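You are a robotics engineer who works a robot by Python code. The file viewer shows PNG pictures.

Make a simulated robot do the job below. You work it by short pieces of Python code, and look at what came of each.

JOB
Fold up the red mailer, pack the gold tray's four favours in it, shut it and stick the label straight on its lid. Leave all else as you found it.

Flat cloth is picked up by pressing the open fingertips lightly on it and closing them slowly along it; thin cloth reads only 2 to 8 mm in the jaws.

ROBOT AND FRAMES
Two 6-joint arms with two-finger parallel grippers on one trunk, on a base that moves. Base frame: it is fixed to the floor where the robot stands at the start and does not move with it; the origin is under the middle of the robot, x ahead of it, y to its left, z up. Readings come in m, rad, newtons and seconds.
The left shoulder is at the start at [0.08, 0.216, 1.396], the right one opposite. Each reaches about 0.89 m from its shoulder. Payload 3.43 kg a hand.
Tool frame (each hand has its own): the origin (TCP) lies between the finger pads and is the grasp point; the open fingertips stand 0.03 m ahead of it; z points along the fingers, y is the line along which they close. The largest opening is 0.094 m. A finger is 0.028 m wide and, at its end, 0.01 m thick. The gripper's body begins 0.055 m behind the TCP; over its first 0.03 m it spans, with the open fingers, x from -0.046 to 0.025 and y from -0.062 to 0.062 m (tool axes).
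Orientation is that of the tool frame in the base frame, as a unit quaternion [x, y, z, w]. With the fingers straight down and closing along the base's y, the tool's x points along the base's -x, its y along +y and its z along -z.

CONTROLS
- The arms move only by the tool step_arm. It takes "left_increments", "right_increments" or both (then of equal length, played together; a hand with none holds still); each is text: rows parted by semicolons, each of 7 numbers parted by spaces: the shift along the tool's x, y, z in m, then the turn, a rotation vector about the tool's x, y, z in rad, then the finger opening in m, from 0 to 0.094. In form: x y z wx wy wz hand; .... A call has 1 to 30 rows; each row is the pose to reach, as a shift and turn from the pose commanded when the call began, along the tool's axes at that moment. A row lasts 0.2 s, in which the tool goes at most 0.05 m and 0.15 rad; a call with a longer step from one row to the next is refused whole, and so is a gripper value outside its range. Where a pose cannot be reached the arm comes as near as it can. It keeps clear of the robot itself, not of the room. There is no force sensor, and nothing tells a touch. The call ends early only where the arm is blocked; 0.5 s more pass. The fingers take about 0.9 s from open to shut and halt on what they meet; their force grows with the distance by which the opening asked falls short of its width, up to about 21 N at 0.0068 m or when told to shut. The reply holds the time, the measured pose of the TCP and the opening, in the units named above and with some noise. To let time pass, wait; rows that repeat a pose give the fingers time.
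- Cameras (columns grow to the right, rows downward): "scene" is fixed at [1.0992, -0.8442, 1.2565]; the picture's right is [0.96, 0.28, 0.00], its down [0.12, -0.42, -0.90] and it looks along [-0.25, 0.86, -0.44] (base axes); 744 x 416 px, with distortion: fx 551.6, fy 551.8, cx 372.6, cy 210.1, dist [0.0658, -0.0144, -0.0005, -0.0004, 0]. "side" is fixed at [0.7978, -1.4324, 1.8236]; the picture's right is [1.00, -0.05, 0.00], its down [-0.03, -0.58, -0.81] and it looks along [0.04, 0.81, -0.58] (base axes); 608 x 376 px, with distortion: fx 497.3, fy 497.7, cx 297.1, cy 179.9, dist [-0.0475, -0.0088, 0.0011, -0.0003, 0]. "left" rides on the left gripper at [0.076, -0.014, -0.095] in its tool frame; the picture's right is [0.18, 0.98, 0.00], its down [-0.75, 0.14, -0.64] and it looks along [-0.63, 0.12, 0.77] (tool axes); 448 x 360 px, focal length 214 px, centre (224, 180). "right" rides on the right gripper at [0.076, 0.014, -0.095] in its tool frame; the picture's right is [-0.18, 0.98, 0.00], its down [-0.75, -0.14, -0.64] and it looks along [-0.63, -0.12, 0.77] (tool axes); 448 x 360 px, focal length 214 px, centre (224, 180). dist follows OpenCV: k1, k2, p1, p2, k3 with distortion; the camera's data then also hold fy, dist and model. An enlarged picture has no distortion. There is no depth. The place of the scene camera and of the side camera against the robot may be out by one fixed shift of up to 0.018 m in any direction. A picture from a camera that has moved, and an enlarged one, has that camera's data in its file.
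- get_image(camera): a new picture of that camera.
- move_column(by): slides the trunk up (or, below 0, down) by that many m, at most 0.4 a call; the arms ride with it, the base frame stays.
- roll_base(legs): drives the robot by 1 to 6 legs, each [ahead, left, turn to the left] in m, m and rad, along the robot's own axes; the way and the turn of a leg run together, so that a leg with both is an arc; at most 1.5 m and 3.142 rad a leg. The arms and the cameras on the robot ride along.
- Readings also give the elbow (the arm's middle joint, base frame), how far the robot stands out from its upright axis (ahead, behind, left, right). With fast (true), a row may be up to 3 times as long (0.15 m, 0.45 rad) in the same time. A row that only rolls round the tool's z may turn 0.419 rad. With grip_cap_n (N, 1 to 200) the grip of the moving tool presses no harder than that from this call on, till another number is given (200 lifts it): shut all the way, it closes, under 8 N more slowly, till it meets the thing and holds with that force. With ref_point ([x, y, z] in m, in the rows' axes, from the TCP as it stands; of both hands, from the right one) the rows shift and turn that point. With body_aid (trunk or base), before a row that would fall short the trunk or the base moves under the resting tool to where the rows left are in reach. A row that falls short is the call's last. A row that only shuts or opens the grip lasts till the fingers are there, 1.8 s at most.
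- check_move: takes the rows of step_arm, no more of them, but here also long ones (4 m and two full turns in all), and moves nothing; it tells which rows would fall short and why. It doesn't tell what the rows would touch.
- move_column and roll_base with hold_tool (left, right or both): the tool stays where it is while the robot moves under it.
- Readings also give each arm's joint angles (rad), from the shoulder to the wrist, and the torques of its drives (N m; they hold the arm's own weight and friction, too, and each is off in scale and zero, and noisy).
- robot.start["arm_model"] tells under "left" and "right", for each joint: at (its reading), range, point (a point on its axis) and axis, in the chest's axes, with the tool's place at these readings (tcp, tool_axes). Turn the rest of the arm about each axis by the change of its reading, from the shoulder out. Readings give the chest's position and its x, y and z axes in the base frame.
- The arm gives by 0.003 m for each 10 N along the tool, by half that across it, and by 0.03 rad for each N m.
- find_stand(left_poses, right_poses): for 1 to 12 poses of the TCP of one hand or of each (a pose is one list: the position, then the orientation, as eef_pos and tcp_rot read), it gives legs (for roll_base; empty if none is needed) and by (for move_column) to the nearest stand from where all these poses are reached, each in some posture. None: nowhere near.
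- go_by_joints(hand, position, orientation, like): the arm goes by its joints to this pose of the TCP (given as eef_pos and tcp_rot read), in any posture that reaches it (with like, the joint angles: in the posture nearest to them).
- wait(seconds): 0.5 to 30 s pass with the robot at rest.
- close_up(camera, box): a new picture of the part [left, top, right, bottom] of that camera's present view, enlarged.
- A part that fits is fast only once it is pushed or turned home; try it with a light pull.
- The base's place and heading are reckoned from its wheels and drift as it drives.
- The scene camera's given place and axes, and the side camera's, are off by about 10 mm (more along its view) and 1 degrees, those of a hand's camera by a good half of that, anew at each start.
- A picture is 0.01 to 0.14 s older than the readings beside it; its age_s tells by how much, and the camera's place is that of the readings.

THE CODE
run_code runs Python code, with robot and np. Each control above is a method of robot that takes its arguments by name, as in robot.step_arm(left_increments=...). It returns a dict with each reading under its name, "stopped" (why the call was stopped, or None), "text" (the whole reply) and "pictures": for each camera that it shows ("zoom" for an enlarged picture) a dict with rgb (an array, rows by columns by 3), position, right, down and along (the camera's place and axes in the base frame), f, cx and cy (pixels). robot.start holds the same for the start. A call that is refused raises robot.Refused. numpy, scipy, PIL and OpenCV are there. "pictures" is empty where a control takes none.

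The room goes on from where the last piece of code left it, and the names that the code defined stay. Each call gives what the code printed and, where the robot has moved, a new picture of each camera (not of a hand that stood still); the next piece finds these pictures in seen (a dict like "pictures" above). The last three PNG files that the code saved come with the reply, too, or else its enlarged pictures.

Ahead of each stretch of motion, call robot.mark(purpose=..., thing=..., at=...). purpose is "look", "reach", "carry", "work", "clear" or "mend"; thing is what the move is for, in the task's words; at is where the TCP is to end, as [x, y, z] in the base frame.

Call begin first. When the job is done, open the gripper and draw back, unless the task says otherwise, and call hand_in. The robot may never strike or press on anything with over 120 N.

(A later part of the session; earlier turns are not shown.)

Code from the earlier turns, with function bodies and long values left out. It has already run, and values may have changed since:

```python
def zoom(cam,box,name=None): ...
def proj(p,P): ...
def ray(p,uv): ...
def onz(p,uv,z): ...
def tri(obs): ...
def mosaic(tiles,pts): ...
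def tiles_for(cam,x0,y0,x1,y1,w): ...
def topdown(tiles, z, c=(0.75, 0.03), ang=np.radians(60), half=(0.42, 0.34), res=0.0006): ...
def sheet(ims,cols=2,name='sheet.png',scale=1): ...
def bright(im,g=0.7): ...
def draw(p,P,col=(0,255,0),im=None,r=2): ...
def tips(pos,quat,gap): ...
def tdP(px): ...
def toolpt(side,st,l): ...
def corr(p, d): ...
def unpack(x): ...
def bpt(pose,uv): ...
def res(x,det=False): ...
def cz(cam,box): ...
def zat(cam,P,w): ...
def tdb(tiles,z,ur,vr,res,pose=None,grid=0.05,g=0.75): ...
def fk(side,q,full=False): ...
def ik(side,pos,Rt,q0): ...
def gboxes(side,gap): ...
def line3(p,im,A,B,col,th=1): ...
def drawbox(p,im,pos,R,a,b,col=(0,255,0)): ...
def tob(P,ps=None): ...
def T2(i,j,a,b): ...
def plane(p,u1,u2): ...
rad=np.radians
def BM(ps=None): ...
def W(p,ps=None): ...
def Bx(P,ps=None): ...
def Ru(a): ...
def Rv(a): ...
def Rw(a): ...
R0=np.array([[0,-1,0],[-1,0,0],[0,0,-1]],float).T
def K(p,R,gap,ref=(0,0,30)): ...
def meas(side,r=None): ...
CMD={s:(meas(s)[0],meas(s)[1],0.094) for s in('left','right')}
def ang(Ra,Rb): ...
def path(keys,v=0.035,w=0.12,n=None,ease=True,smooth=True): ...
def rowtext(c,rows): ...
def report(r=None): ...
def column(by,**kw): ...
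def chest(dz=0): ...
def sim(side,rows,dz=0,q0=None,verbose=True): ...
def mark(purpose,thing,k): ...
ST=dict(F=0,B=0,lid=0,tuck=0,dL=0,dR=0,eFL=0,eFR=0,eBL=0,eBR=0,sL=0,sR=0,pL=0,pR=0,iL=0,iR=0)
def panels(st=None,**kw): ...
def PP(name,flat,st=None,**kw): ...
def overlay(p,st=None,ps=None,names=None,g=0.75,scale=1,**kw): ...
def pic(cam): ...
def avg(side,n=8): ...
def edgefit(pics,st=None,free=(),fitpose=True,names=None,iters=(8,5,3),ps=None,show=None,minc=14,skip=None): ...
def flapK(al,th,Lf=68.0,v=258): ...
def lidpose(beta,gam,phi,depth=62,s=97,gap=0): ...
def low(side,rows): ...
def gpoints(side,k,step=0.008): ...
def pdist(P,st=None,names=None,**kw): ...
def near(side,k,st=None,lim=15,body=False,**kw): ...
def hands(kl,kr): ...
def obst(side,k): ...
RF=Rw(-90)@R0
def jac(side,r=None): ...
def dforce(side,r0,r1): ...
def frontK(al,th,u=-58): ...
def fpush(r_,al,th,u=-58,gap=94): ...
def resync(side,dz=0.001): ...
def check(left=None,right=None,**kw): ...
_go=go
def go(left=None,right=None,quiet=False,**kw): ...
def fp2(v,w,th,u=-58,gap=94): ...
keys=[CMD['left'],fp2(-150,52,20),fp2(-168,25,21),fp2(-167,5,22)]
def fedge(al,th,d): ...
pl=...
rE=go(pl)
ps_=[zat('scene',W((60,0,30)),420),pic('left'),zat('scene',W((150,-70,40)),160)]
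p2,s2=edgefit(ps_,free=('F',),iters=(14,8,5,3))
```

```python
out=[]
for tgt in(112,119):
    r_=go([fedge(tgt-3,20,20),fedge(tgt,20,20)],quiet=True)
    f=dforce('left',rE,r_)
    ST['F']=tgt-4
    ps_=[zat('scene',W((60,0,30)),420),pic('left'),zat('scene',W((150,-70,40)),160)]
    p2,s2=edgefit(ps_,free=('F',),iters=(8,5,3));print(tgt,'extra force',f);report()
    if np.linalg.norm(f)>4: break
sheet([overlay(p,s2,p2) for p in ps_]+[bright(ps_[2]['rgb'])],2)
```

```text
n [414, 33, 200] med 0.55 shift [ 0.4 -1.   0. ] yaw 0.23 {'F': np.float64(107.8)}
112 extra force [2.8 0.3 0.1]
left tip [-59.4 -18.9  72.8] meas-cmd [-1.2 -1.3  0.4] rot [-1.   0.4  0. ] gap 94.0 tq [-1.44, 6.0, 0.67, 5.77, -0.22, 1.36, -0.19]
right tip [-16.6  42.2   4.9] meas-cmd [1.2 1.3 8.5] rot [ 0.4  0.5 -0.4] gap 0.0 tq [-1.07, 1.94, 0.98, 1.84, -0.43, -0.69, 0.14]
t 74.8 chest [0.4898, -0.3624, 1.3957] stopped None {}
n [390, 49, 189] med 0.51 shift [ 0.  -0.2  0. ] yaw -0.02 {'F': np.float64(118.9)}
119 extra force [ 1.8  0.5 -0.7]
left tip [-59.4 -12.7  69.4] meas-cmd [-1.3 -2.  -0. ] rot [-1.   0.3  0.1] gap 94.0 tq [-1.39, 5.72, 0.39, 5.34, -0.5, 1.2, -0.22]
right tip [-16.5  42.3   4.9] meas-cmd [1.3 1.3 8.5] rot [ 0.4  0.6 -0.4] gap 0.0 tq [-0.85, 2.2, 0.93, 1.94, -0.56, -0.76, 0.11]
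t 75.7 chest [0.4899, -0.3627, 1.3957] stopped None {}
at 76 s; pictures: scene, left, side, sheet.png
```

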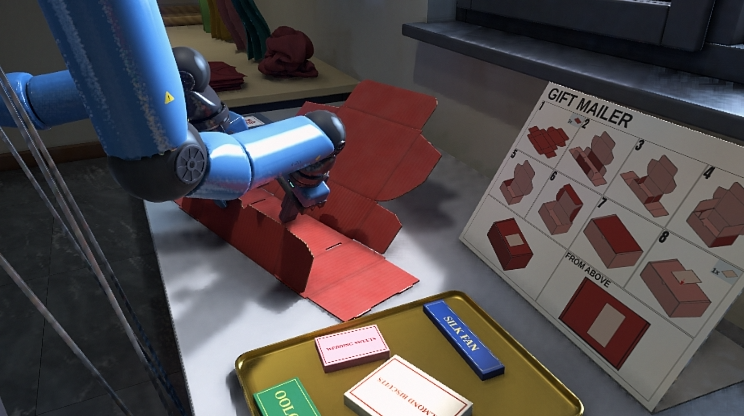

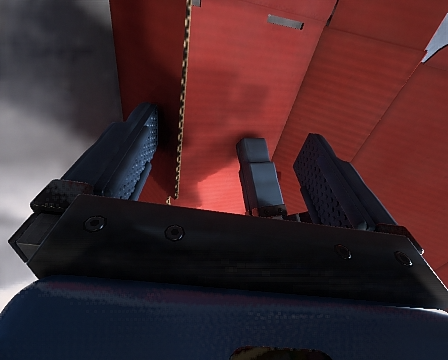

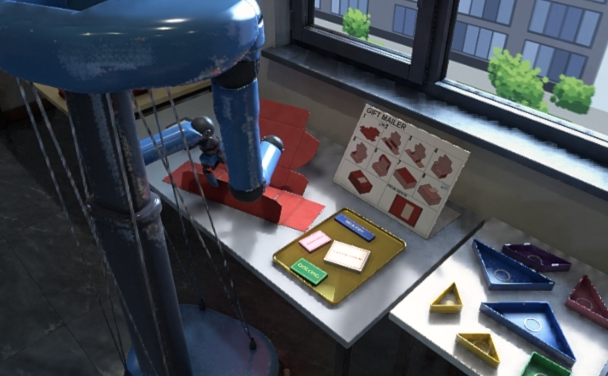

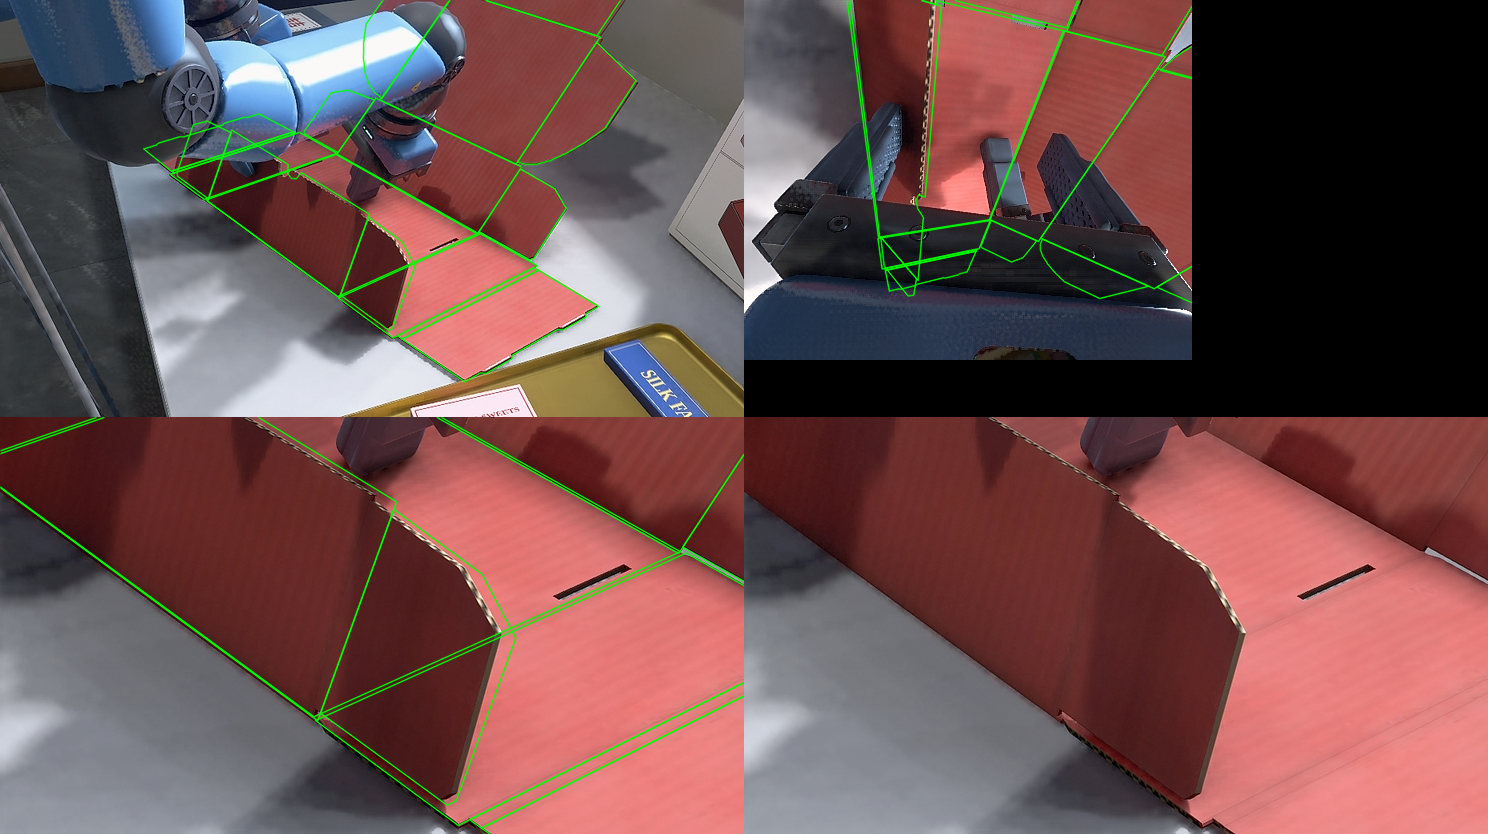

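```python
for tgt in(130,142,154):
    k=fedge(tgt,18,20);print(hands(k,meas('right')),near('right',meas('right'),lim=20,F=tgt))
    r_=go([fedge(tgt-6,19,20),k],quiet=True)
    f=dforce('left',rE,r_)
    ST['F']=tgt-4
    print(tgt,'extra force',f);report()
    if np.linalg.norm(f)>5.5: break
ps_=[zat('scene',W((60,0,30)),420),pic('left'),zat('scene',W((150,-70,40)),160)]
sheet([overlay(p) for p in ps_]+[bright(ps_[2]['rgb'])],2)
```

```text
31 {'base': 0}
130 extra force [ 0.5  0.4 -0.4]
left tip [-59.5  -1.3  61.4] meas-cmd [-1.3 -0.9 -0.2] rot [-0.9  0.4  0.1] gap 94.0 tq [-0.51, 6.06, 0.13, 5.21, -0.56, 0.93, -0.31]
right tip [-16.5  42.2   4.9] meas-cmd [1.3 1.3 8.5] rot [ 0.3  0.7 -0.4] gap 0.0 tq [-0.44, 1.49, 0.93, 2.05, -0.65, -0.72, 0.1]
t 76.4 chest [0.4903, -0.3626, 1.3957] stopped None {}
30 {'base': 0}
142 extra force [ 1.1  0.4 -4.9]
left tip [-60.1   7.3  55.4] meas-cmd [-1.9 -1.6  2.5] rot [-0.5  0.3  0.1] gap 93.8 tq [-0.68, 4.82, 0.08, 3.54, -0.28, 0.7, -0.31]
right tip [-16.6  42.3   5. ] meas-cmd [1.2 1.3 8.6] rot [ 0.4  0.6 -0.6] gap 0.0 tq [-0.72, 2.06, 0.95, 1.56, -0.55, -0.72, 0.06]
t 77.1 chest [0.49, -0.3628, 1.3958] stopped None {}
20 {'base': 0}
154 extra force [  2.4   6.4 -11. ]
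left tip [-59.9  13.9  47.2] meas-cmd [-1.8 -1.6  5. ] rot [-1.6  0.3 -0. ] gap 94.0 tq [-0.58, 5.65, -0.02, 2.57, -0.6, 1.74, -0.19]
right tip [-16.5  42.2   5. ] meas-cmd [1.3 1.2 8.6] rot [ 0.5  0.5 -0.4] gap 0.0 tq [-1.14, 0.92, 0.89, 1.96, -0.38, -1.03, 0.19]
t 78.1 chest [0.4889, -0.3644, 1.396] stopped None {}
at 79 s; pictures: scene, left, side, sheet.png
```

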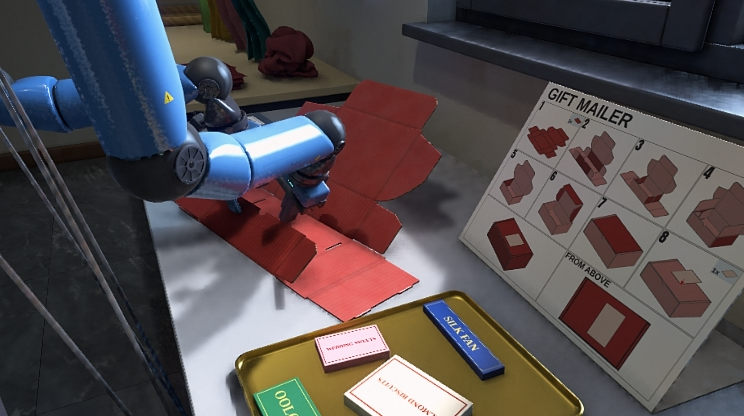

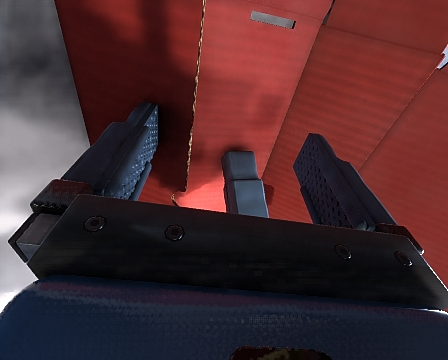

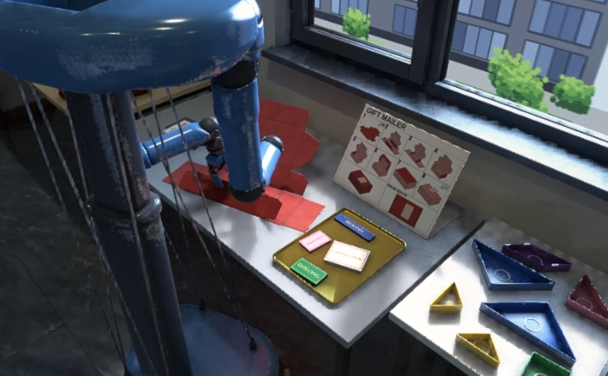

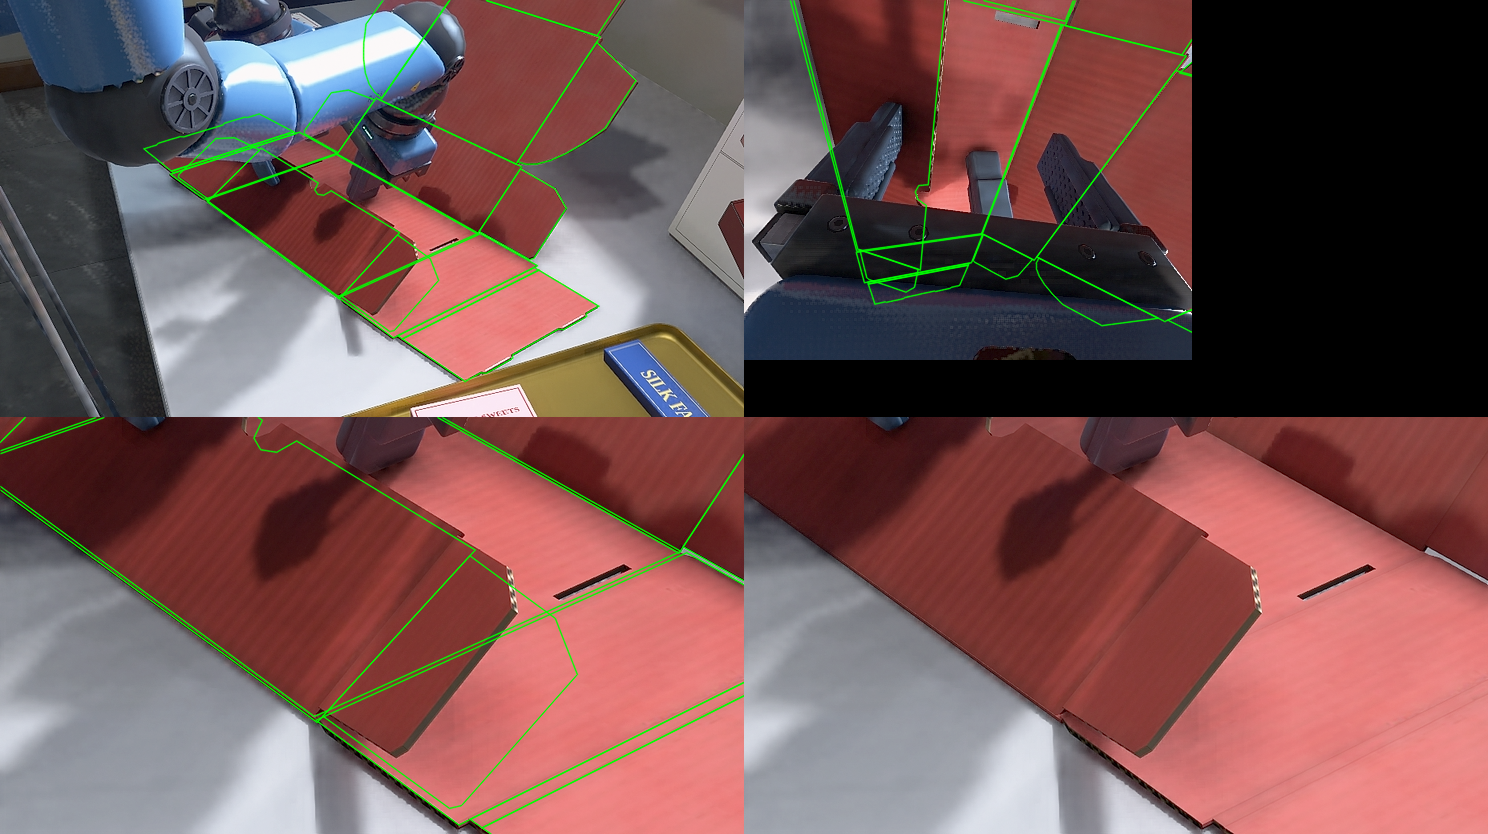

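```python
pl=[fedge(a_,20,19) for a_ in(140,122,104,88,74,62)]
mark('clear','red mailer',pl[-1])
go(pl)
ST['F']=72
ps_=[zat('scene',W((60,0,30)),420),pic('left'),zat('scene',W((150,-70,40)),160)]
p2,s2=edgefit(ps_,free=('F','eFR'),iters=(14,8,5,3))
sheet([overlay(p,s2,p2) for p in ps_]+[bright(ps_[2]['rgb'])],2)
```

```text
left tip [-57.9 -71.6  67.5] meas-cmd [ 0.3 -0.3 -0.4] rot [-0.4  0.4 -0. ] gap 93.7 tq [-1.01, 2.02, 0.18, 5.4, -0.1, 0.35, -0.32]
right tip [-16.6  42.2   4.9] meas-cmd [1.2 1.3 8.5] rot [ 0.2  0.5 -0.4] gap 0.0 tq [-0.82, 2.04, 0.91, 2.1, -0.64, -0.56, 0.18]
t 80.5 chest [0.4883, -0.3632, 1.3961] stopped None {}
n [335, 82, 135] med 0.46 shift [0.1 0.5 0. ] yaw -0.25 {'F': np.float64(77.9), 'eFR': np.float64(-5.4)}
at 80 s; pictures: scene, left, side, sheet.png
```

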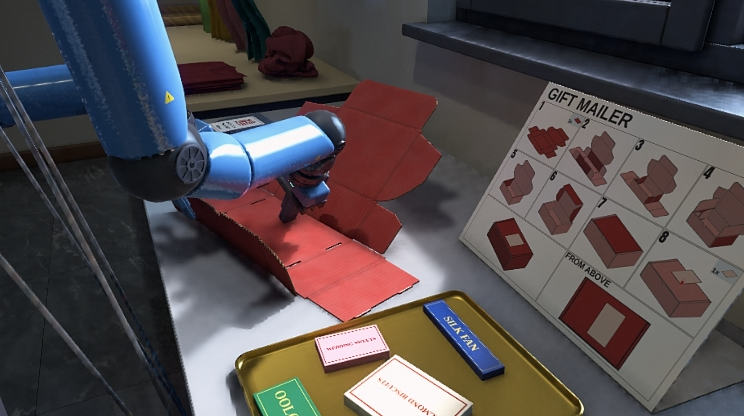

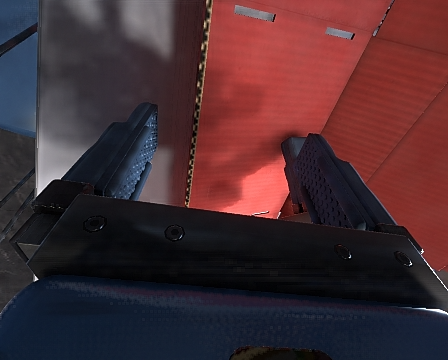

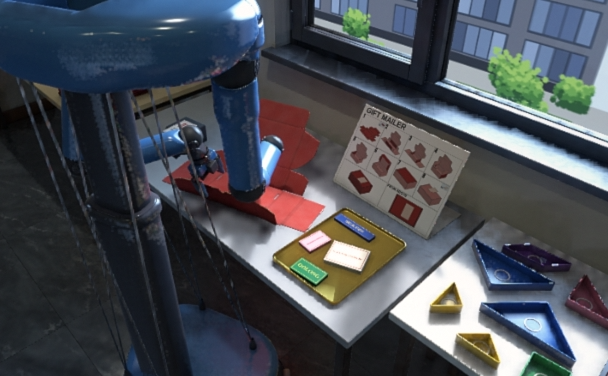

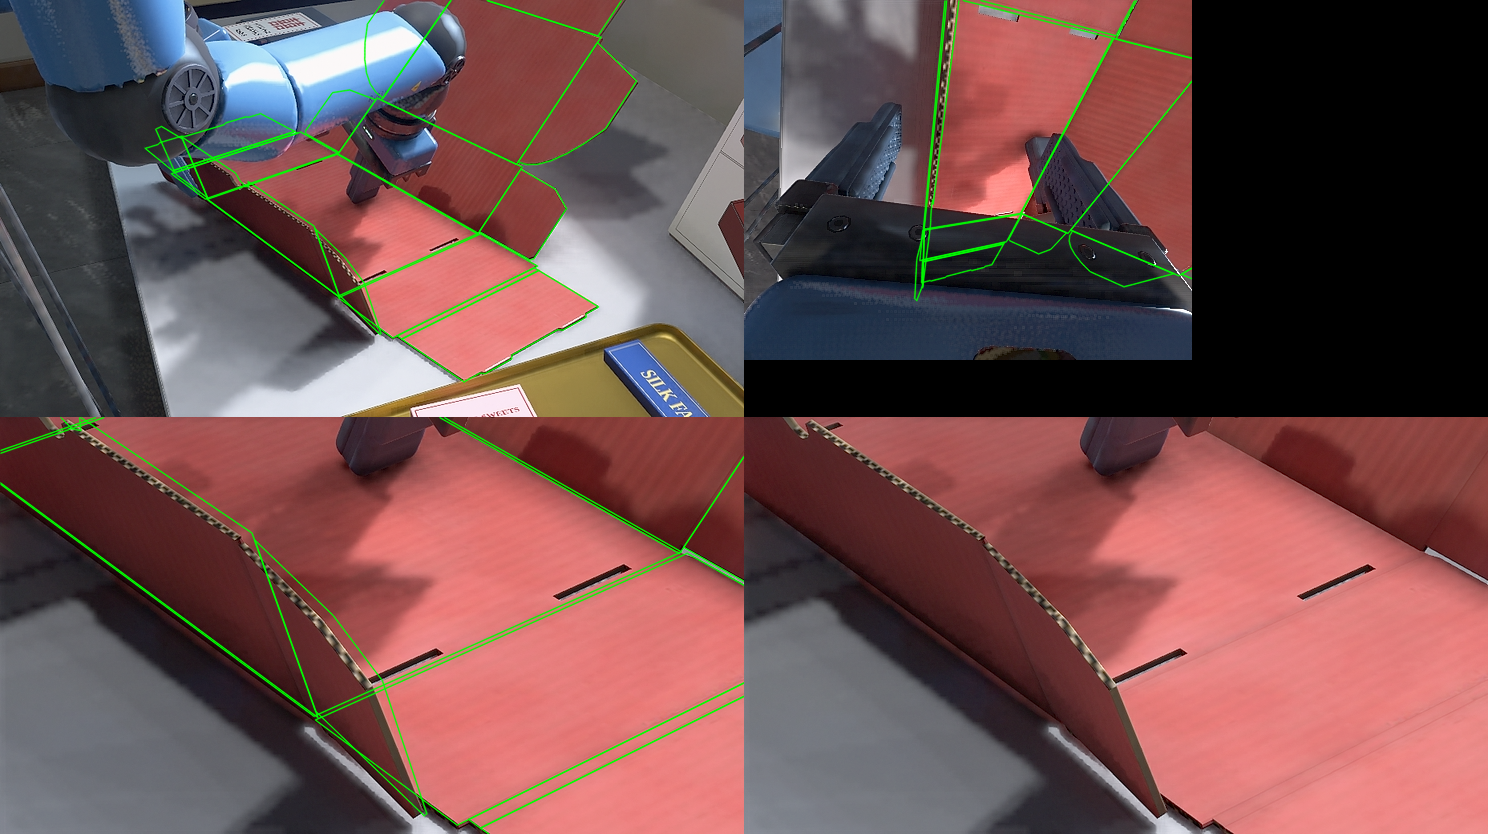

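```python
ST.update(F=76,eFR=-4,eFL=-4)
KK=dict(F=.21,B=.21,lid=.2,tuck=.19,dL=.125,dR=.125,eFL=.063,eFR=.063,eBL=.063,eBR=.063,sL=.14,sR=.14,pL=.13,pR=.13,iL=.13,iR=.13)
REST=dict(ST);REST['B']=57
_pn=panels(dict.fromkeys(ST,0));AREA={};CEN={};EPTS={}
for n,(R,t,poly) in _pn.items():
    x,y=poly[:,0],poly[:,1];cr=x*np.roll(y,-1)-np.roll(x,-1)*y;A=cr.sum()/2
    AREA[n]=abs(A)*1e-6;CEN[n]=np.array([((x+np.roll(x,-1))*cr).sum()/6/A,((y+np.roll(y,-1))*cr).sum()/6/A,-1.5])
    EPTS[n]=np.vstack([np.linspace(poly[i],poly[(i+1)%len(poly)],max(2,int(np.linalg.norm(poly[i]-poly[(i+1)%len(poly)])/3)),endpoint=False) for i in range(len(poly))])+[0,0,-1.5]
def toolB(k): return Bx(k[0]),BM().T@k[1],k[2]
def fedges(side,g):
    out=[]
    for a,b in gboxes(side,g)[:8]:
        if b[2]<-0.05: continue
        a=a*1000;b=b*1000
        for x in(a[0],b[0]):
            for y in(a[1],b[1]): out.append(np.linspace([x,y,a[2]],[x,y,b[2]],8))
            out.append(np.linspace([x,a[1],b[2]],[x,b[1],b[2]],3))
        for y in(a[1],b[1]): out.append(np.linspace([a[0],y,b[2]],[b[0],y,b[2]],5))
    return np.vstack(out)
def gap_to(pn,names,side,tb,FE):
    "unsigned gap between hand and the panels' mid-planes, less 1.5"
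    p,R,g=tb;best=1e9;BXs=gboxes(side,g);A=np.array([a for a,b in BXs])*1000;B=np.array([b for a,b in BXs])*1000;Pw=FE@R.T+p
    for n in names:
        Rn,t,poly=pn[n];E=((EPTS[n]@Rn.T+t)-p)@R
        d=np.linalg.norm(np.maximum(0,np.maximum(A[None]-E[:,None],E[:,None]-B[None])),axis=2).min()
        Q=(Pw-t)@Rn;ins=np.zeros(len(Q),bool)
        for i in range(len(poly)):
            a,b=poly[i],poly[(i+1)%len(poly)]
            if a[1]!=b[1]: ins^=((a[1]>Q[:,1])!=(b[1]>Q[:,1]))&(Q[:,0]<a[0]+(Q[:,1]-a[1])*(b[0]-a[0])/(b[1]-a[1]))
        if ins.any(): d=min(d,np.abs(Q[ins,2]+1.5).min())
        best=min(best,d)
    return best-1.5
def qsim(side,rows,dofs,names,st=None,rest=None,lims={},start=None,sub=1.2,every=1,tie=()):
    "frictionless quasi-static push"
    from scipy.optimize import minimize
    st=dict(ST if st is None else st);rest=dict(REST if rest is None else rest);prev=CMD[side] if start is None else start;log=[]
    def full(x):
        s=dict(st);s.update(zip(dofs,x))
        for a,b in tie: s[b]=s[a]
        return s
    def en(s,pn): return sum(0.5*KK[d]*rad(s[d]-rest[d])**2 for d in list(dofs)+[b for a,b in tie])+sum(4.9*AREA[n]*(pn[n][0]@CEN[n]+pn[n][1])[2]*1e-3 for n in pn)
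    x=np.array([st[d] for d in dofs],float)
    for j,k in enumerate(rows):
        m=int(np.ceil((np.linalg.norm(k[0]-prev[0])*1000+ang(k[1],prev[1])*60+abs(k[2]-prev[2])*500)/sub))+1
        for kk in path([prev,k],n=m,ease=False):
            tb=toolB(kk);FE=fedges(side,kk[2])
            def ev(x):
                s=full(x);pn=panels(s);return en(s,pn),gap_to(pn,names,side,tb,FE)
            for it in range(3):
                e0,g0=ev(x);ge=np.zeros(len(x));gg=ge.copy()
                for i in range(len(x)):
                    y=x.copy();y[i]+=0.05;e1,g1=ev(y);ge[i]=(e1-e0)/.05;gg[i]=(g1-g0)/.05
                H=np.array([KK[d]*(1+sum(a==d for a,b in tie))*rad(1)**2 for d in dofs]);lo=np.array([lims.get(d,(-5,178))[0] for d in dofs]);hi=np.array([lims.get(d,(-5,178))[1] for d in dofs])
                dx=-ge/H;fr=~(((x>=hi)&(dx>0))|((x<=lo)&(dx<0)));dx*=min(1,0.8/max(np.abs(dx*fr).max(),1e-9));dx*=fr
                need=1.0-g0-gg@dx
                if need>0:
                    w_=gg/H;w_=w_*~(((x>=hi)&(w_>0))|((x<=lo)&(w_<0)))
                    if gg@w_>1e-9: st_=w_*need/(gg@w_);dx+=st_*min(1,4/np.abs(st_).max())
                x=np.clip(x+dx,lo,hi)
                if g0>4 and np.abs(dx).max()<0.05: break
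            s=full(x)
            for d in list(dofs)+[b for a,b in tie]: rest[d]=max(rest[d],0.61*(s[d]-19))
        prev=k;log.append([round(v) for v in x]+[round(g0,1)])
    print(dofs,log[::every]);return full(x),rest
def wallK(wall,s,x,n,h,R,gap,ref,ang_=None):
    "point in a wall's frame: x outward from the ear hinge, n toward the box, h up the wall"
    a=ST[wall] if ang_ is None else ang_
    if wall=='F': p=np.array([s*(125.7+x),-82.1,-1.5])+Ru(-a)@[0,-h,n]
    else: p=np.array([s*(125.7+x),82.1,-1.5])+Ru(a)@[0,h,n]
    return K(p,R,gap,ref)
import time;t0=time.time()
Rf=Ru(14)@RF
def fe(x,n,gap=94,h=40): return wallK('F',-1,x,n,h,Rf,gap,(0,gap/2,30))   # far finger's pad
up=wallK('F',-1,0,-20,100,Rf,94,(0,47,30))
earFL=[fe(-50,30,h=100),fe(45,-25,h=100),fe(52,-24,h=60),fe(52,-20),fe(50,5),fe(44,28),fe(30,46),fe(10,55),fe(-15,55),fe(-38,48),fe(-52,36,80),fe(-56,24,50),fe(-56,15,22)]
s_,r_=qsim('left',earFL,['F','eFL'],['F','eFL']);print(r_['eFL'],time.time()-t0)
sim('left',path([CMD['left']]+earFL));print([hands(k,meas('right')) for k in earFL])
```

```text
['F', 'eFL'] [[76, -4, np.float64(34.7)], [76, -4, np.float64(25.3)], [76, -4, np.float64(7.0)], [76, -3, np.float64(1.0)], [85, 17, np.float64(1.0)], [87, 48, np.float64(1.0)], [84, 75, np.float64(1.0)], [79, 97, np.float64(1.0)], [73, 119, np.float64(1.0)], [70, 137, np.float64(1.0)], [68, 150, np.float64(1.0)], [67, 159, np.float64(1.0)], [73, 168, np.float64(-0.7)]]
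90.90434210709931 9.108643770217896
left 15 rows maxerr 0.0000 minmargin 0.23 maxdq 0.16 lowest elbow [-264. -398.  283.] q end [-0.71 -0.38  0.    2.01 -0.15 -1.44 -0.91]
[78, 183, 183, 177, 163, 149, 132, 111, 87, 69, 60, 55, 53]
at 80 s; pictures: none, as the robot has not moved
```

```python
earFL=[fe(-40,35,h=98),fe(35,-15,h=102),fe(52,-25,h=75),fe(52,-24,h=48),fe(51,-5),fe(44,28),fe(30,46),fe(10,55),fe(-15,55),fe(-38,48),fe(-52,36,80)]
pl=path([CMD['left']]+earFL,v=0.026)+[fe(-55,28,60),fe(-56,22,40),fe(-56,17,26),fe(-56,17,26)]
o=sim('left',pl);print([near('left',k,lim=8) for k in pl[:10]])
mark('work','red mailer',pl[-1])
rF=go(pl)
ps_=[zat('scene',W((-60,-50,40)),260),pic('left'),pic('right')]
sheet([overlay(p,eFL=162,F=73) for p in ps_],3)
```

```text
left 21 rows maxerr 0.0000 minmargin 0.24 maxdq 0.12 lowest elbow [-264. -398.  283.] q end [-0.71 -0.38  0.    2.01 -0.15 -1.44 -0.91]
[{}, {}, {}, {}, {}, {}, {}, {}, {}, {'eFL': 0}]
left tip [-70.9 -87.9  37.6] meas-cmd [-1.   0.2 -0.6] rot [-0.3  0.2  0.1] gap 26.0 tq [-0.98, 2.0, 0.12, 5.16, -0.09, 0.45, -0.24]
right tip [-16.6  42.1   4.8] meas-cmd [1.2 1.3 8.4] rot [ 0.4  0.6 -0.1] gap 0.0 tq [-0.56, 3.19, 0.97, 1.75, -0.93, -0.32, 0.0]
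t 85.0 chest [0.4882, -0.3635, 1.3961] stopped None {}
at 85 s; pictures: scene, left, side
```

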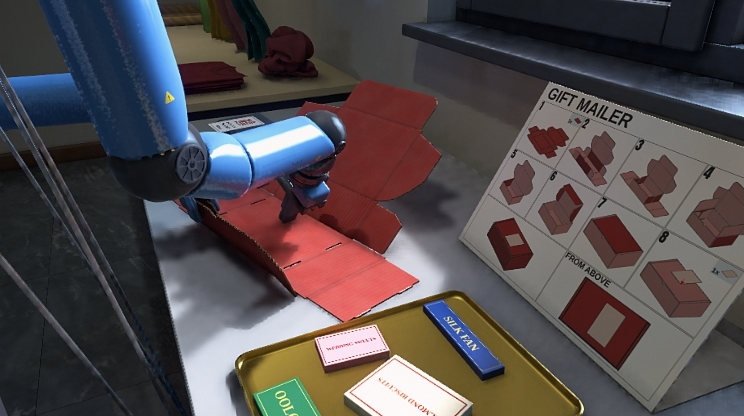

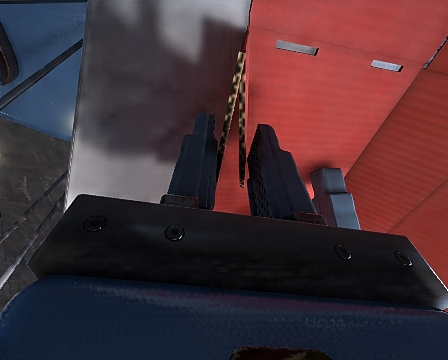

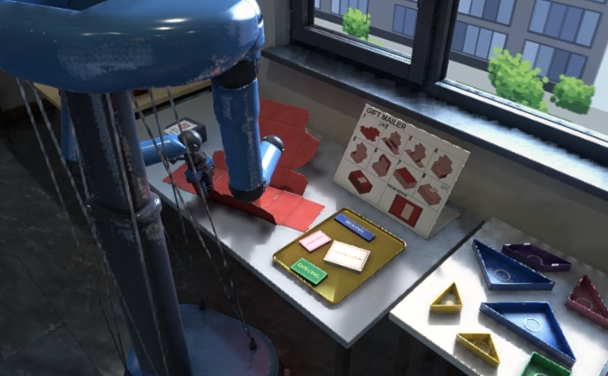

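```python
ST['eFL']=85;REST['eFL']=85
def be(s,r_,ph,h,R,gap=0): return wallK('B',s,r_*np.cos(rad(ph)),r_*np.sin(rad(ph)),h,R,gap,(0,0,30))
def tl(a,b,yaw=0,s=-1): return Ru(b)@Rv(s*a)@Rw(s*yaw)@R0
rel=[fe(-54,26,44,h=44),fe(-46,42,70,h=60),fe(-36,50,70,h=88),fe(-30,55,60,h=108)]
earBL=[K((-200,40,110),tl(22,5,45),0),K((-228,118,55),tl(36,0,10),0),K((-215,140,16),tl(40,0),0),be(-1,68,-22,56,tl(40,0)),be(-1,62,0,50,tl(40,3)),be(-1,60,30,45,tl(36,8)),be(-1,60,60,42,tl(30,14)),be(-1,60,90,42,tl(22,22)),be(-1,60,120,42,tl(14,28)),be(-1,58,150,42,tl(10,32)),be(-1,57,175,42,tl(8,34)),be(-1,57,186,42,tl(8,34))]
s_,r_=qsim('left',earBL[2:],['B','eBL'],['B','eBL','dL','lid'],start=earBL[1],sub=2,lims={'B':(0,140)});print(r_['eBL'],r_['B'])
pl=path([CMD['left']]+rel+earBL,v=0.03)
sim('left',pl);print([hands(k,meas('right')) for k in earBL],[low('left',[k]) for k in earBL],[obst('left',k)[0] for k in earBL]);print([near('left',k,lim=14) for k in earBL],check(pl))
```

```text
['B', 'eBL'] [[43, -1, np.float64(10.6)], [45, 5, np.float64(1.0)], [50, 21, np.float64(1.0)], [53, 44, np.float64(1.0)], [50, 72, np.float64(1.0)], [45, 102, np.float64(1.0)], [37, 128, np.float64(1.0)], [32, 150, np.float64(1.0)], [31, 171, np.float64(1.0)], [21, 177, np.float64(1.0)]]
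96.5178346173089 57
left 32 rows maxerr 0.0000 minmargin 0.14 maxdq 0.28 lowest elbow [-204. -323.  269.] q end [-0.37 -0.08  0.    1.59 -0.05 -0.91  0.3 ]
[172, 208, 196, 172, 165, 153, 135, 108, 64, 29, 17, 18] [np.float64(103.4), np.float64(47.8), np.float64(9.6), np.float64(10.4), np.float64(24.7), np.float64(43.1), np.float64(57.0), np.float64(62.5), np.float64(56.5), np.float64(39.2), np.float64(21.2), np.float64(13.1)] [122, 25, 0, 16, 30, 63, 105, 151, 189, 208, 211, 208]
[{}, {}, {'eBL': 11}, {'eBL': 0}, {'eBL': 0}, {}, {}, {}, {}, {}, {'B': 0}, {'B': 0}] True
at 85 s; pictures: scene, side
```

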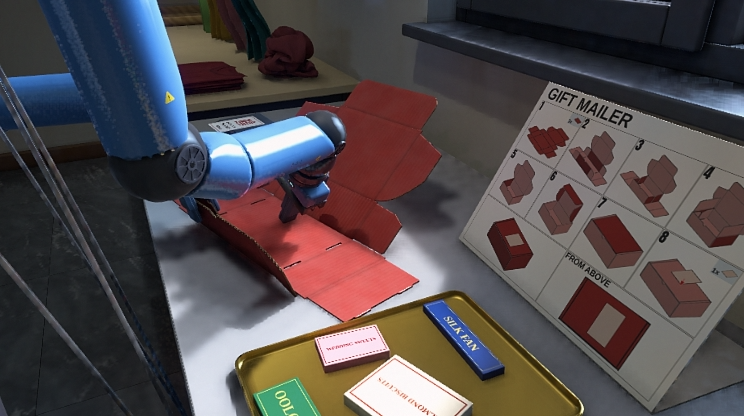

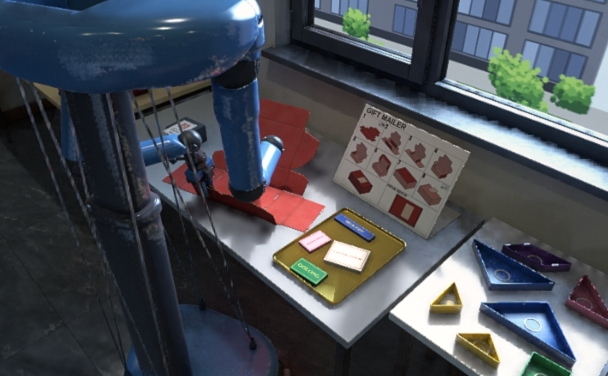

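```python
earBL=[K((-185,30,112),tl(18,5,45),0),K((-222,105,62),tl(26,4,10),0),K((-216,140,22),tl(28,6),0),K((-197,143,17),tl(29,6),0),be(-1,65,-15,54,tl(30,6)),be(-1,62,3,50,tl(32,7)),be(-1,60,30,45,tl(32,10)),be(-1,60,60,42,tl(29,15)),be(-1,60,90,42,tl(24,22)),be(-1,60,120,42,tl(19,28)),be(-1,58,148,42,tl(16,32)),be(-1,57,167,42,tl(15,34))]
s_,r_=qsim('left',earBL[2:],['B','eBL'],['B','eBL','dL','lid'],start=earBL[1],sub=2,lims={'B':(0,140)});print(r_['eBL'],r_['B'])
pl=path([CMD['left']]+rel+earBL,v=0.028)
sim('left',pl);print([hands(k,meas('right')) for k in earBL],[float(low('left',[k])) for k in earBL],[obst('left',k)[0] for k in earBL]);print([near('left',k,lim=14) for k in earBL],[near('left',k,lim=8) for k in pl[:16]])
```

```text
['B', 'eBL'] [[43, -1, np.float64(7.8)], [45, 5, np.float64(1.0)], [48, 13, np.float64(1.0)], [53, 25, np.float64(1.0)], [56, 44, np.float64(1.0)], [53, 71, np.float64(1.0)], [47, 102, np.float64(1.0)], [38, 128, np.float64(1.0)], [32, 148, np.float64(1.0)], [31, 163, np.float64(1.0)]]
88.04341486042279 57
left 31 rows maxerr 0.0000 minmargin 0.16 maxdq 0.16 lowest elbow [-204. -321.  269.] q end [-0.29 -0.13  0.    1.67  0.16 -0.92  0.1 ]
[156, 200, 195, 179, 168, 163, 152, 134, 108, 72, 41, 30] [106.5, 55.8, 15.9, 10.7, 15.5, 27.3, 43.2, 56.9, 62.2, 55.8, 39.7, 26.1] [142, 53, 26, 35, 44, 50, 72, 107, 148, 181, 196, 198]
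[{}, {}, {'eBL': 9}, {'eBL': 0}, {'eBL': 0}, {'eBL': 0}, {}, {}, {}, {}, {'eFL': 13}, {'B': 7}] [{}, {}, {}, {}, {}, {}, {}, {}, {}, {}, {}, {}, {}, {}, {}, {}]
at 85 s; pictures: none, as the robot has not moved
```

```python
mark('work','red mailer',pl[-1])
rG=go(pl)
ps_=[zat('scene',W((-60,20,40)),260),pic('left'),pic('right')]
sheet([overlay(p,eBL=160,B=32) for p in ps_],3)
```

```text
left tip [-71.3 103.9  36.1] meas-cmd [-1.  -0.9  0.1] rot [-0.2  0.3  0.3] gap 0.0 tq [-0.88, 6.05, -0.07, 5.97, 0.21, 0.7, -0.3]
right tip [-16.7  42.9   3. ] meas-cmd [1.  2.1 6.6] rot [0.4 0.4 0.1] gap 0.0 tq [-0.98, 3.79, 0.74, 1.87, -0.41, -0.18, 0.09]
t 92.1 chest [0.4887, -0.3636, 1.3961] stopped None {}
at 92 s; pictures: scene, left, side
```

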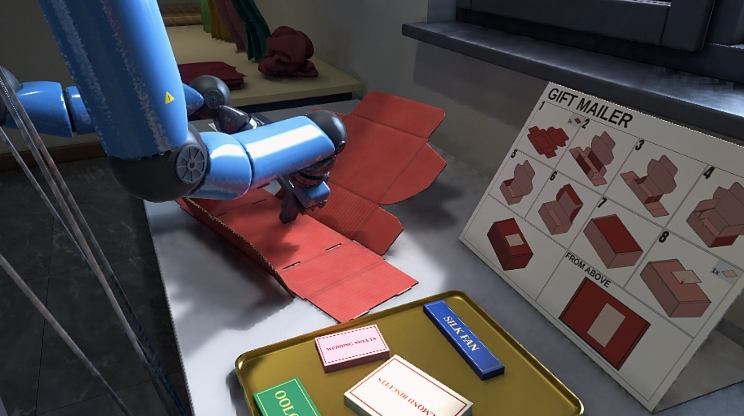

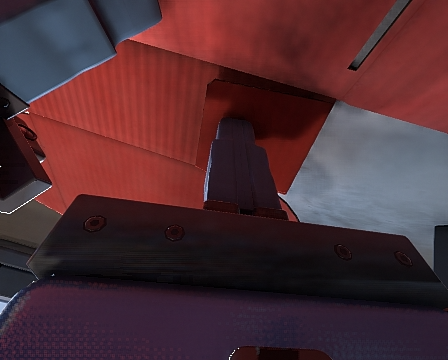

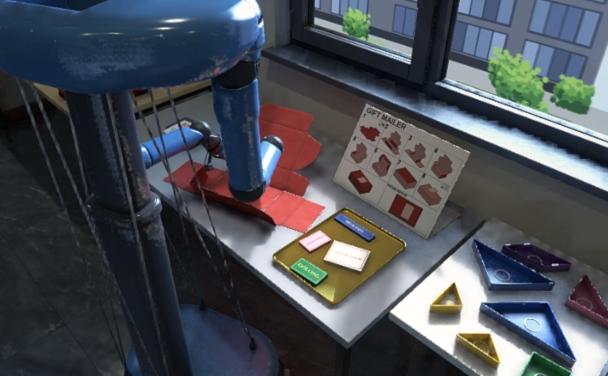

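```python
ST['eBL']=85;REST['eBL']=85
Rs=Rv(-3.5)@R0
kh=K((-306,0,14),Rs,94,(0,47,30))
keys=[CMD['left'],be(-1,60,140,42,tl(16,30)),be(-1,66,118,42,tl(16,25)),be(-1,92,108,42,tl(14,20)),K((-160,10,128),tl(10,12),30),K((-235,0,85),tl(5,4),80),kh]
pl=path(keys,v=0.035)
sim('left',pl);print([near('left',k,lim=8) for k in pl],float(low('left',pl)))
mark('reach','red mailer',kh)
rH=go(pl)
ps_=[zat('scene',W((60,0,30)),420),pic('left'),zat('scene',W((-130,0,40)),230),pic('right')]
p2,s2=edgefit(ps_,free=('B','F'),iters=(8,5,3))
sheet([overlay(p,s2,p2) for p in ps_],2)
```

```text
left 11 rows maxerr 0.0000 minmargin 0.21 maxdq 0.19 lowest elbow [-203. -323.  269.] q end [ 0.16 -0.08  0.    1.71  0.06 -1.64 -0.21]
[{}, {}, {}, {}, {}, {}, {}, {}, {}, {}, {}] 13.4
left tip [-260.9   -1.8   17.4] meas-cmd [-1.7 -1.7  0.5] rot [-0.3  0.1  0.3] gap 93.8 tq [-1.77, 5.93, 0.34, 5.25, 0.01, 0.02, -0.22]
right tip [-16.9  42.9   2.9] meas-cmd [1.  2.1 6.5] rot [ 0.4  0.6 -0. ] gap 0.0 tq [-0.84, 3.63, 0.82, 1.81, -0.46, -0.14, 0.01]
t 94.9 chest [0.4886, -0.3635, 1.3961] stopped None {}
n [261, 51, 142, 55] med 0.52 shift [ 1.7 -1.6  0. ] yaw -0.62 {'B': np.float64(39.4), 'F': np.float64(79.0)}
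at 95 s; pictures: scene, left, side, sheet.png
```

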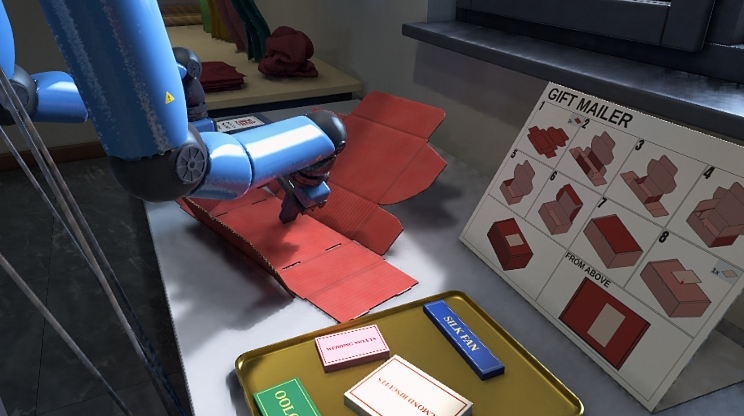

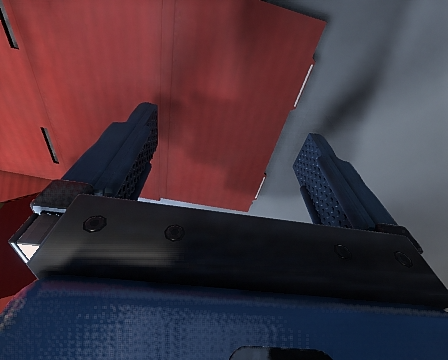

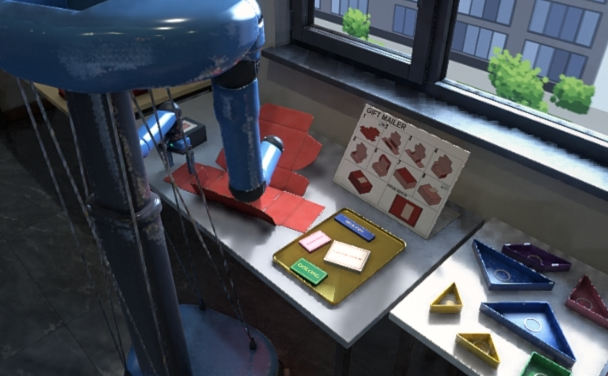

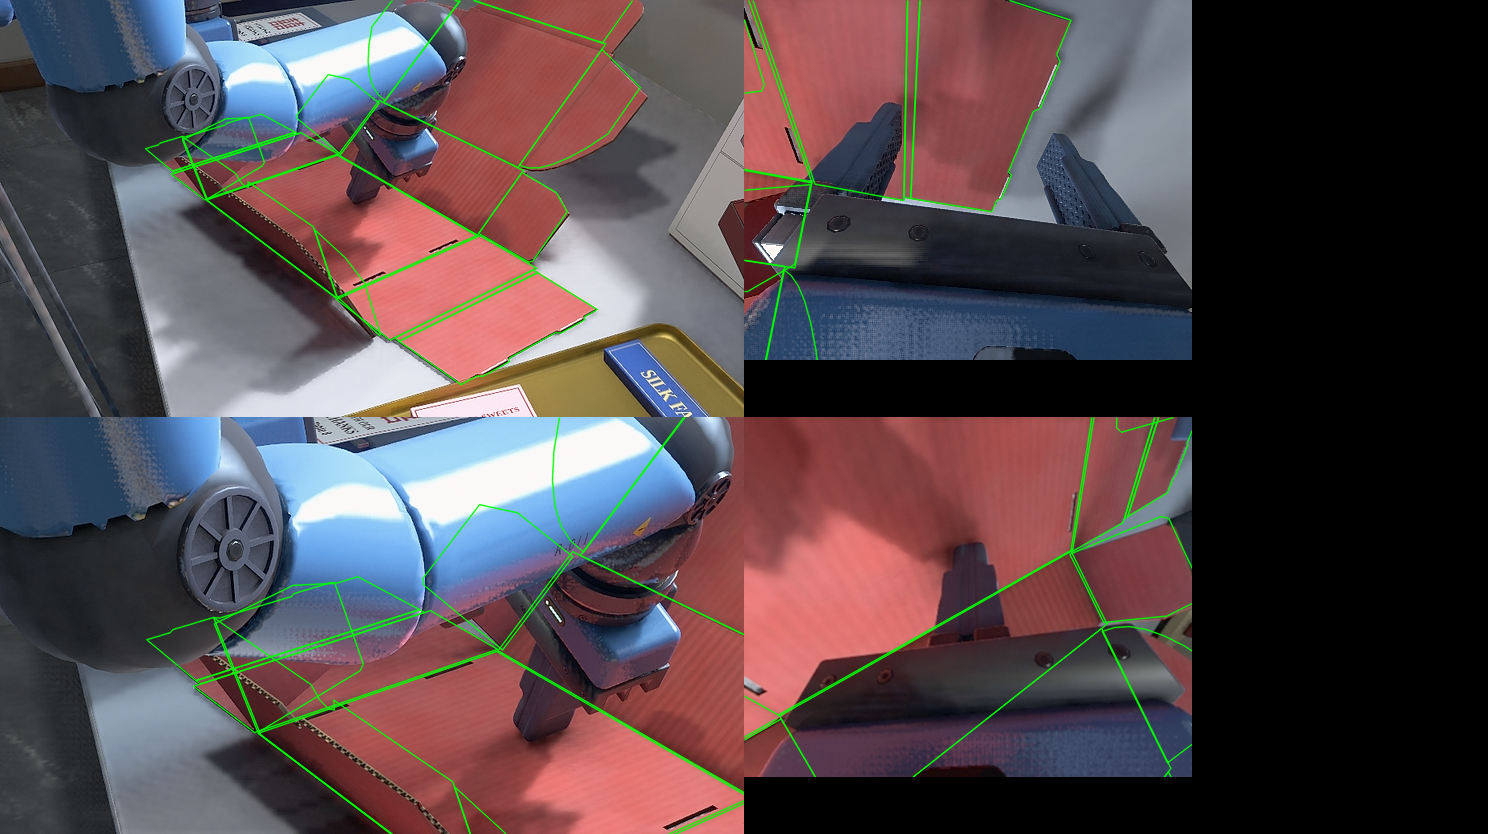

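```python
p2,s2=edgefit([ps_[0],ps_[1],zat('scene',W((100,200,100)),330)],dict(ST,B=36),free=('B','lid'),ps=p2,iters=(8,5,3),names=['B','lid','dR','tuck','eBR','sR','pR','iR','sL','iL','base'])
pose=p2.copy();ST['B']=s2['B']
q=[zat('scene',W((150,-90,40)),150),zat('scene',W((-125,-70,50)),120),zat('right',W((-125,70,60)),200),zat('left',W((-125,70,60)),200)]
sheet([overlay(p,F=70,eFL=80,eBL=80,g=0.6) for p in q],2)
```

```text
n [294, 50, 246] med 0.47 shift [ 3.5 -1.5  0. ] yaw -0.72 {'B': np.float64(36.0), 'lid': np.float64(-1.6)}
at 95 s; pictures: sheet.png
```

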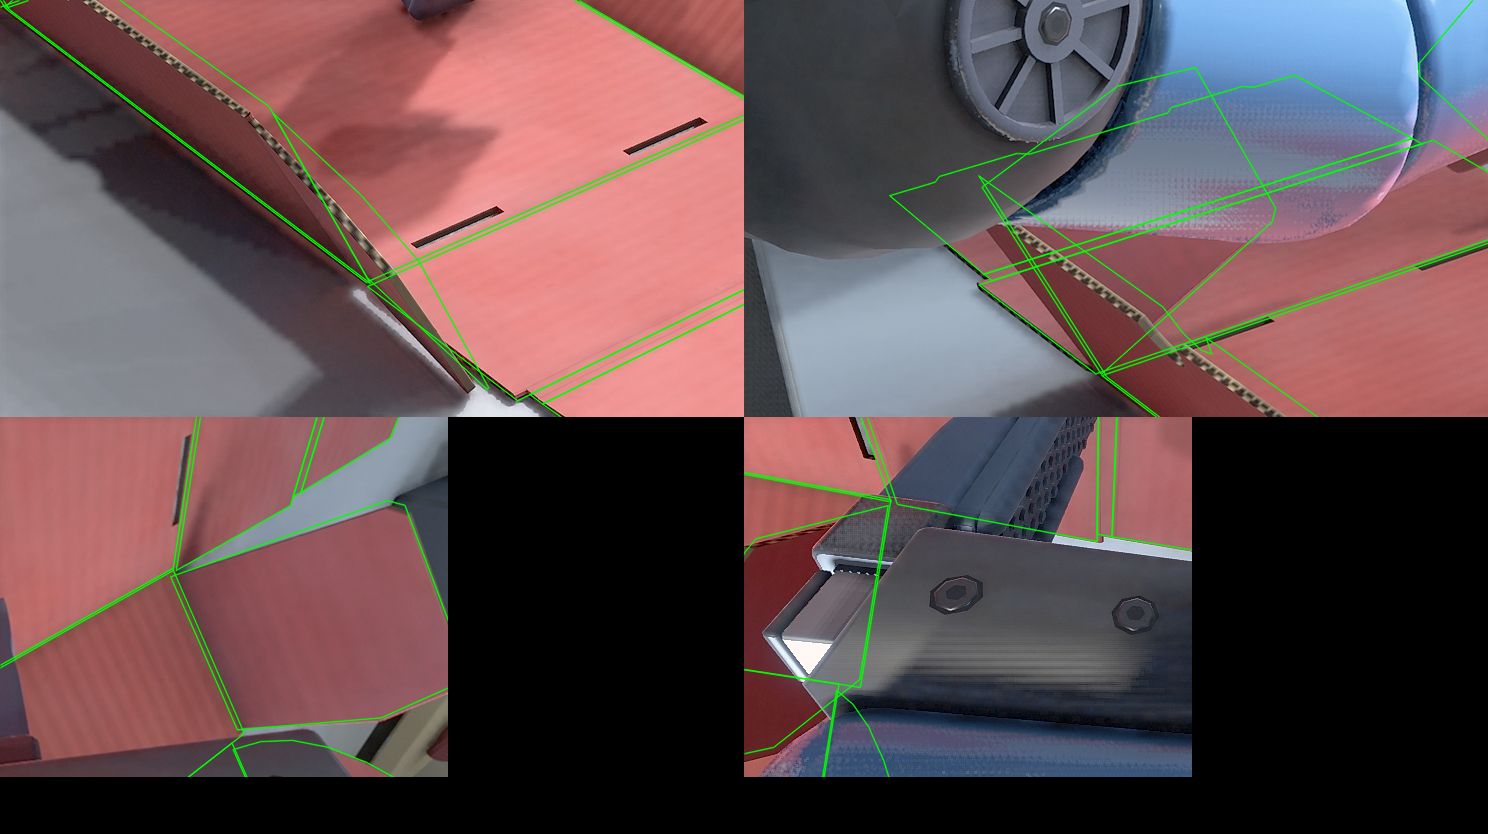

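```python
ST.update(F=65,B=36,eFL=80,eBL=80);REST.update(F=65,B=51,eFL=80,eBL=80)
k0=K((-301,0,-3.5),Rs,94,(0,47,30));k1=K((-289,0,-3.5),Rs,94,(0,47,30))
mark('work','red mailer',k1)
rI=go([K((-302,0,3),Rs,94,(0,47,30)),k0,k0,k1,k1]);print(dforce('left',rH,rI),dforce('right',rH,rI))
sheet([bright(zat('left',W((-295,0,0)),110)['rgb'],0.6),overlay(pic('left'))])
```

```text
left tip [-249.1   -1.5   -1.5] meas-cmd [-6.3 -1.4 -0.8] rot [-0.2  1.3  0.3] gap 94.0 tq [-5.66, 3.91, 0.21, 4.29, 2.94, -0.49, -0.17]
right tip [-20.6  43.8   2.9] meas-cmd [1.  1.8 6.6] rot [0.5 0.2 0. ] gap 0.0 tq [-2.28, 5.02, 0.88, 2.21, 0.42, 0.01, 0.24]
t 96.0 chest [0.4872, -0.3632, 1.3964] stopped None {}
[12.6 -0.1 -1.2] [-4.4 -0.1  0.4]
at 96 s; pictures: scene, left, side, sheet.png
```

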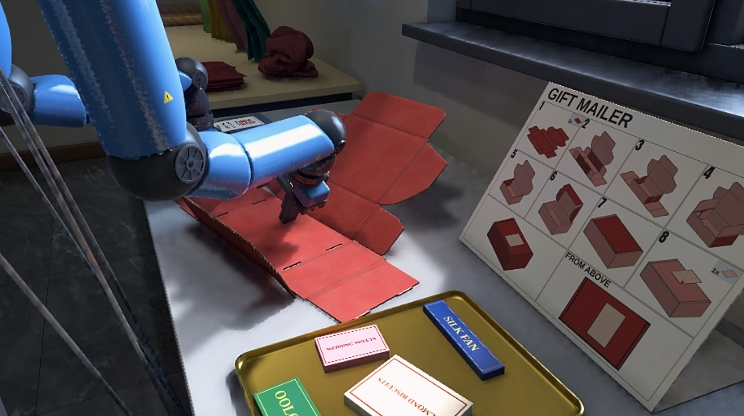

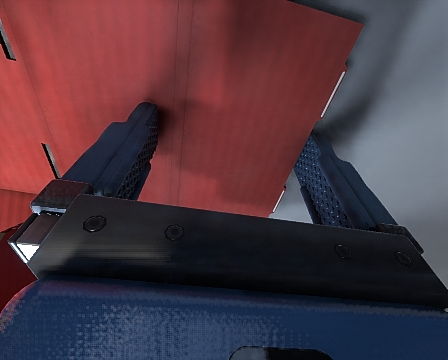

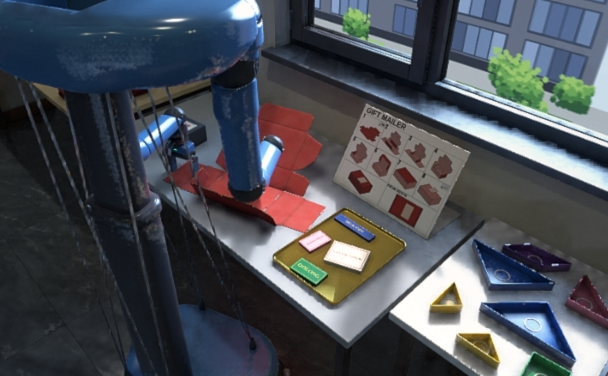

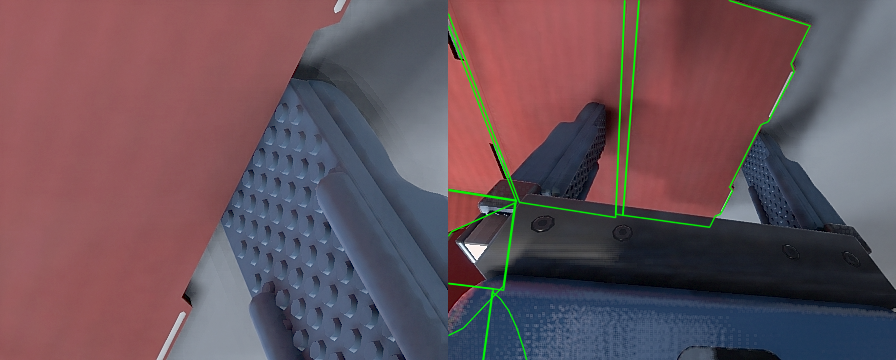

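```python
def sideK(al,th,s=-1,Lf=76.0,w0=-2.5,v=0,u0=213):
    return K((s*(u0+Lf*np.cos(rad(al))),v,w0+(Lf+1.5)*np.sin(rad(al))),Rv(s*th)@R0,94,(0,-47*s,30))
arc=[sideK(a_,3.5-max(0,a_-50)*0.1) for a_ in(7,19,33,47,61,74,84,90)]
print([near('left',k,lim=15) for k in arc[3:]])
mark('work','red mailer',arc[-1])
rJ=go(arc);print(dforce('left',rH,rJ))
sheet([overlay(pic('left'),pL=45,iL=45),overlay(pic('right'),pL=45,iL=45),overlay(zat('scene',W((-200,0,50)),230),pL=45,iL=45)],3)
```

```text
[{}, {}, {}, {}, {}]
left tip [-167.9   -2.7   77.7] meas-cmd [-1.3 -2.4  3.1] rot [-0.4  1.1  0.1] gap 94.0 tq [-1.15, 5.85, 0.42, 3.42, 0.62, 0.9, -0.49]
right tip [-18.9  44.5   3.8] meas-cmd [2.9 2.4 7.4] rot [ 0.4  0.5 -0. ] gap 0.0 tq [-1.39, 3.78, 0.83, 1.99, -0.09, -0.18, 0.15]
t 97.9 chest [0.4902, -0.3649, 1.3972] stopped None {}
[ 1.4  3.7 -7.9]
at 98 s; pictures: scene, left, side
```

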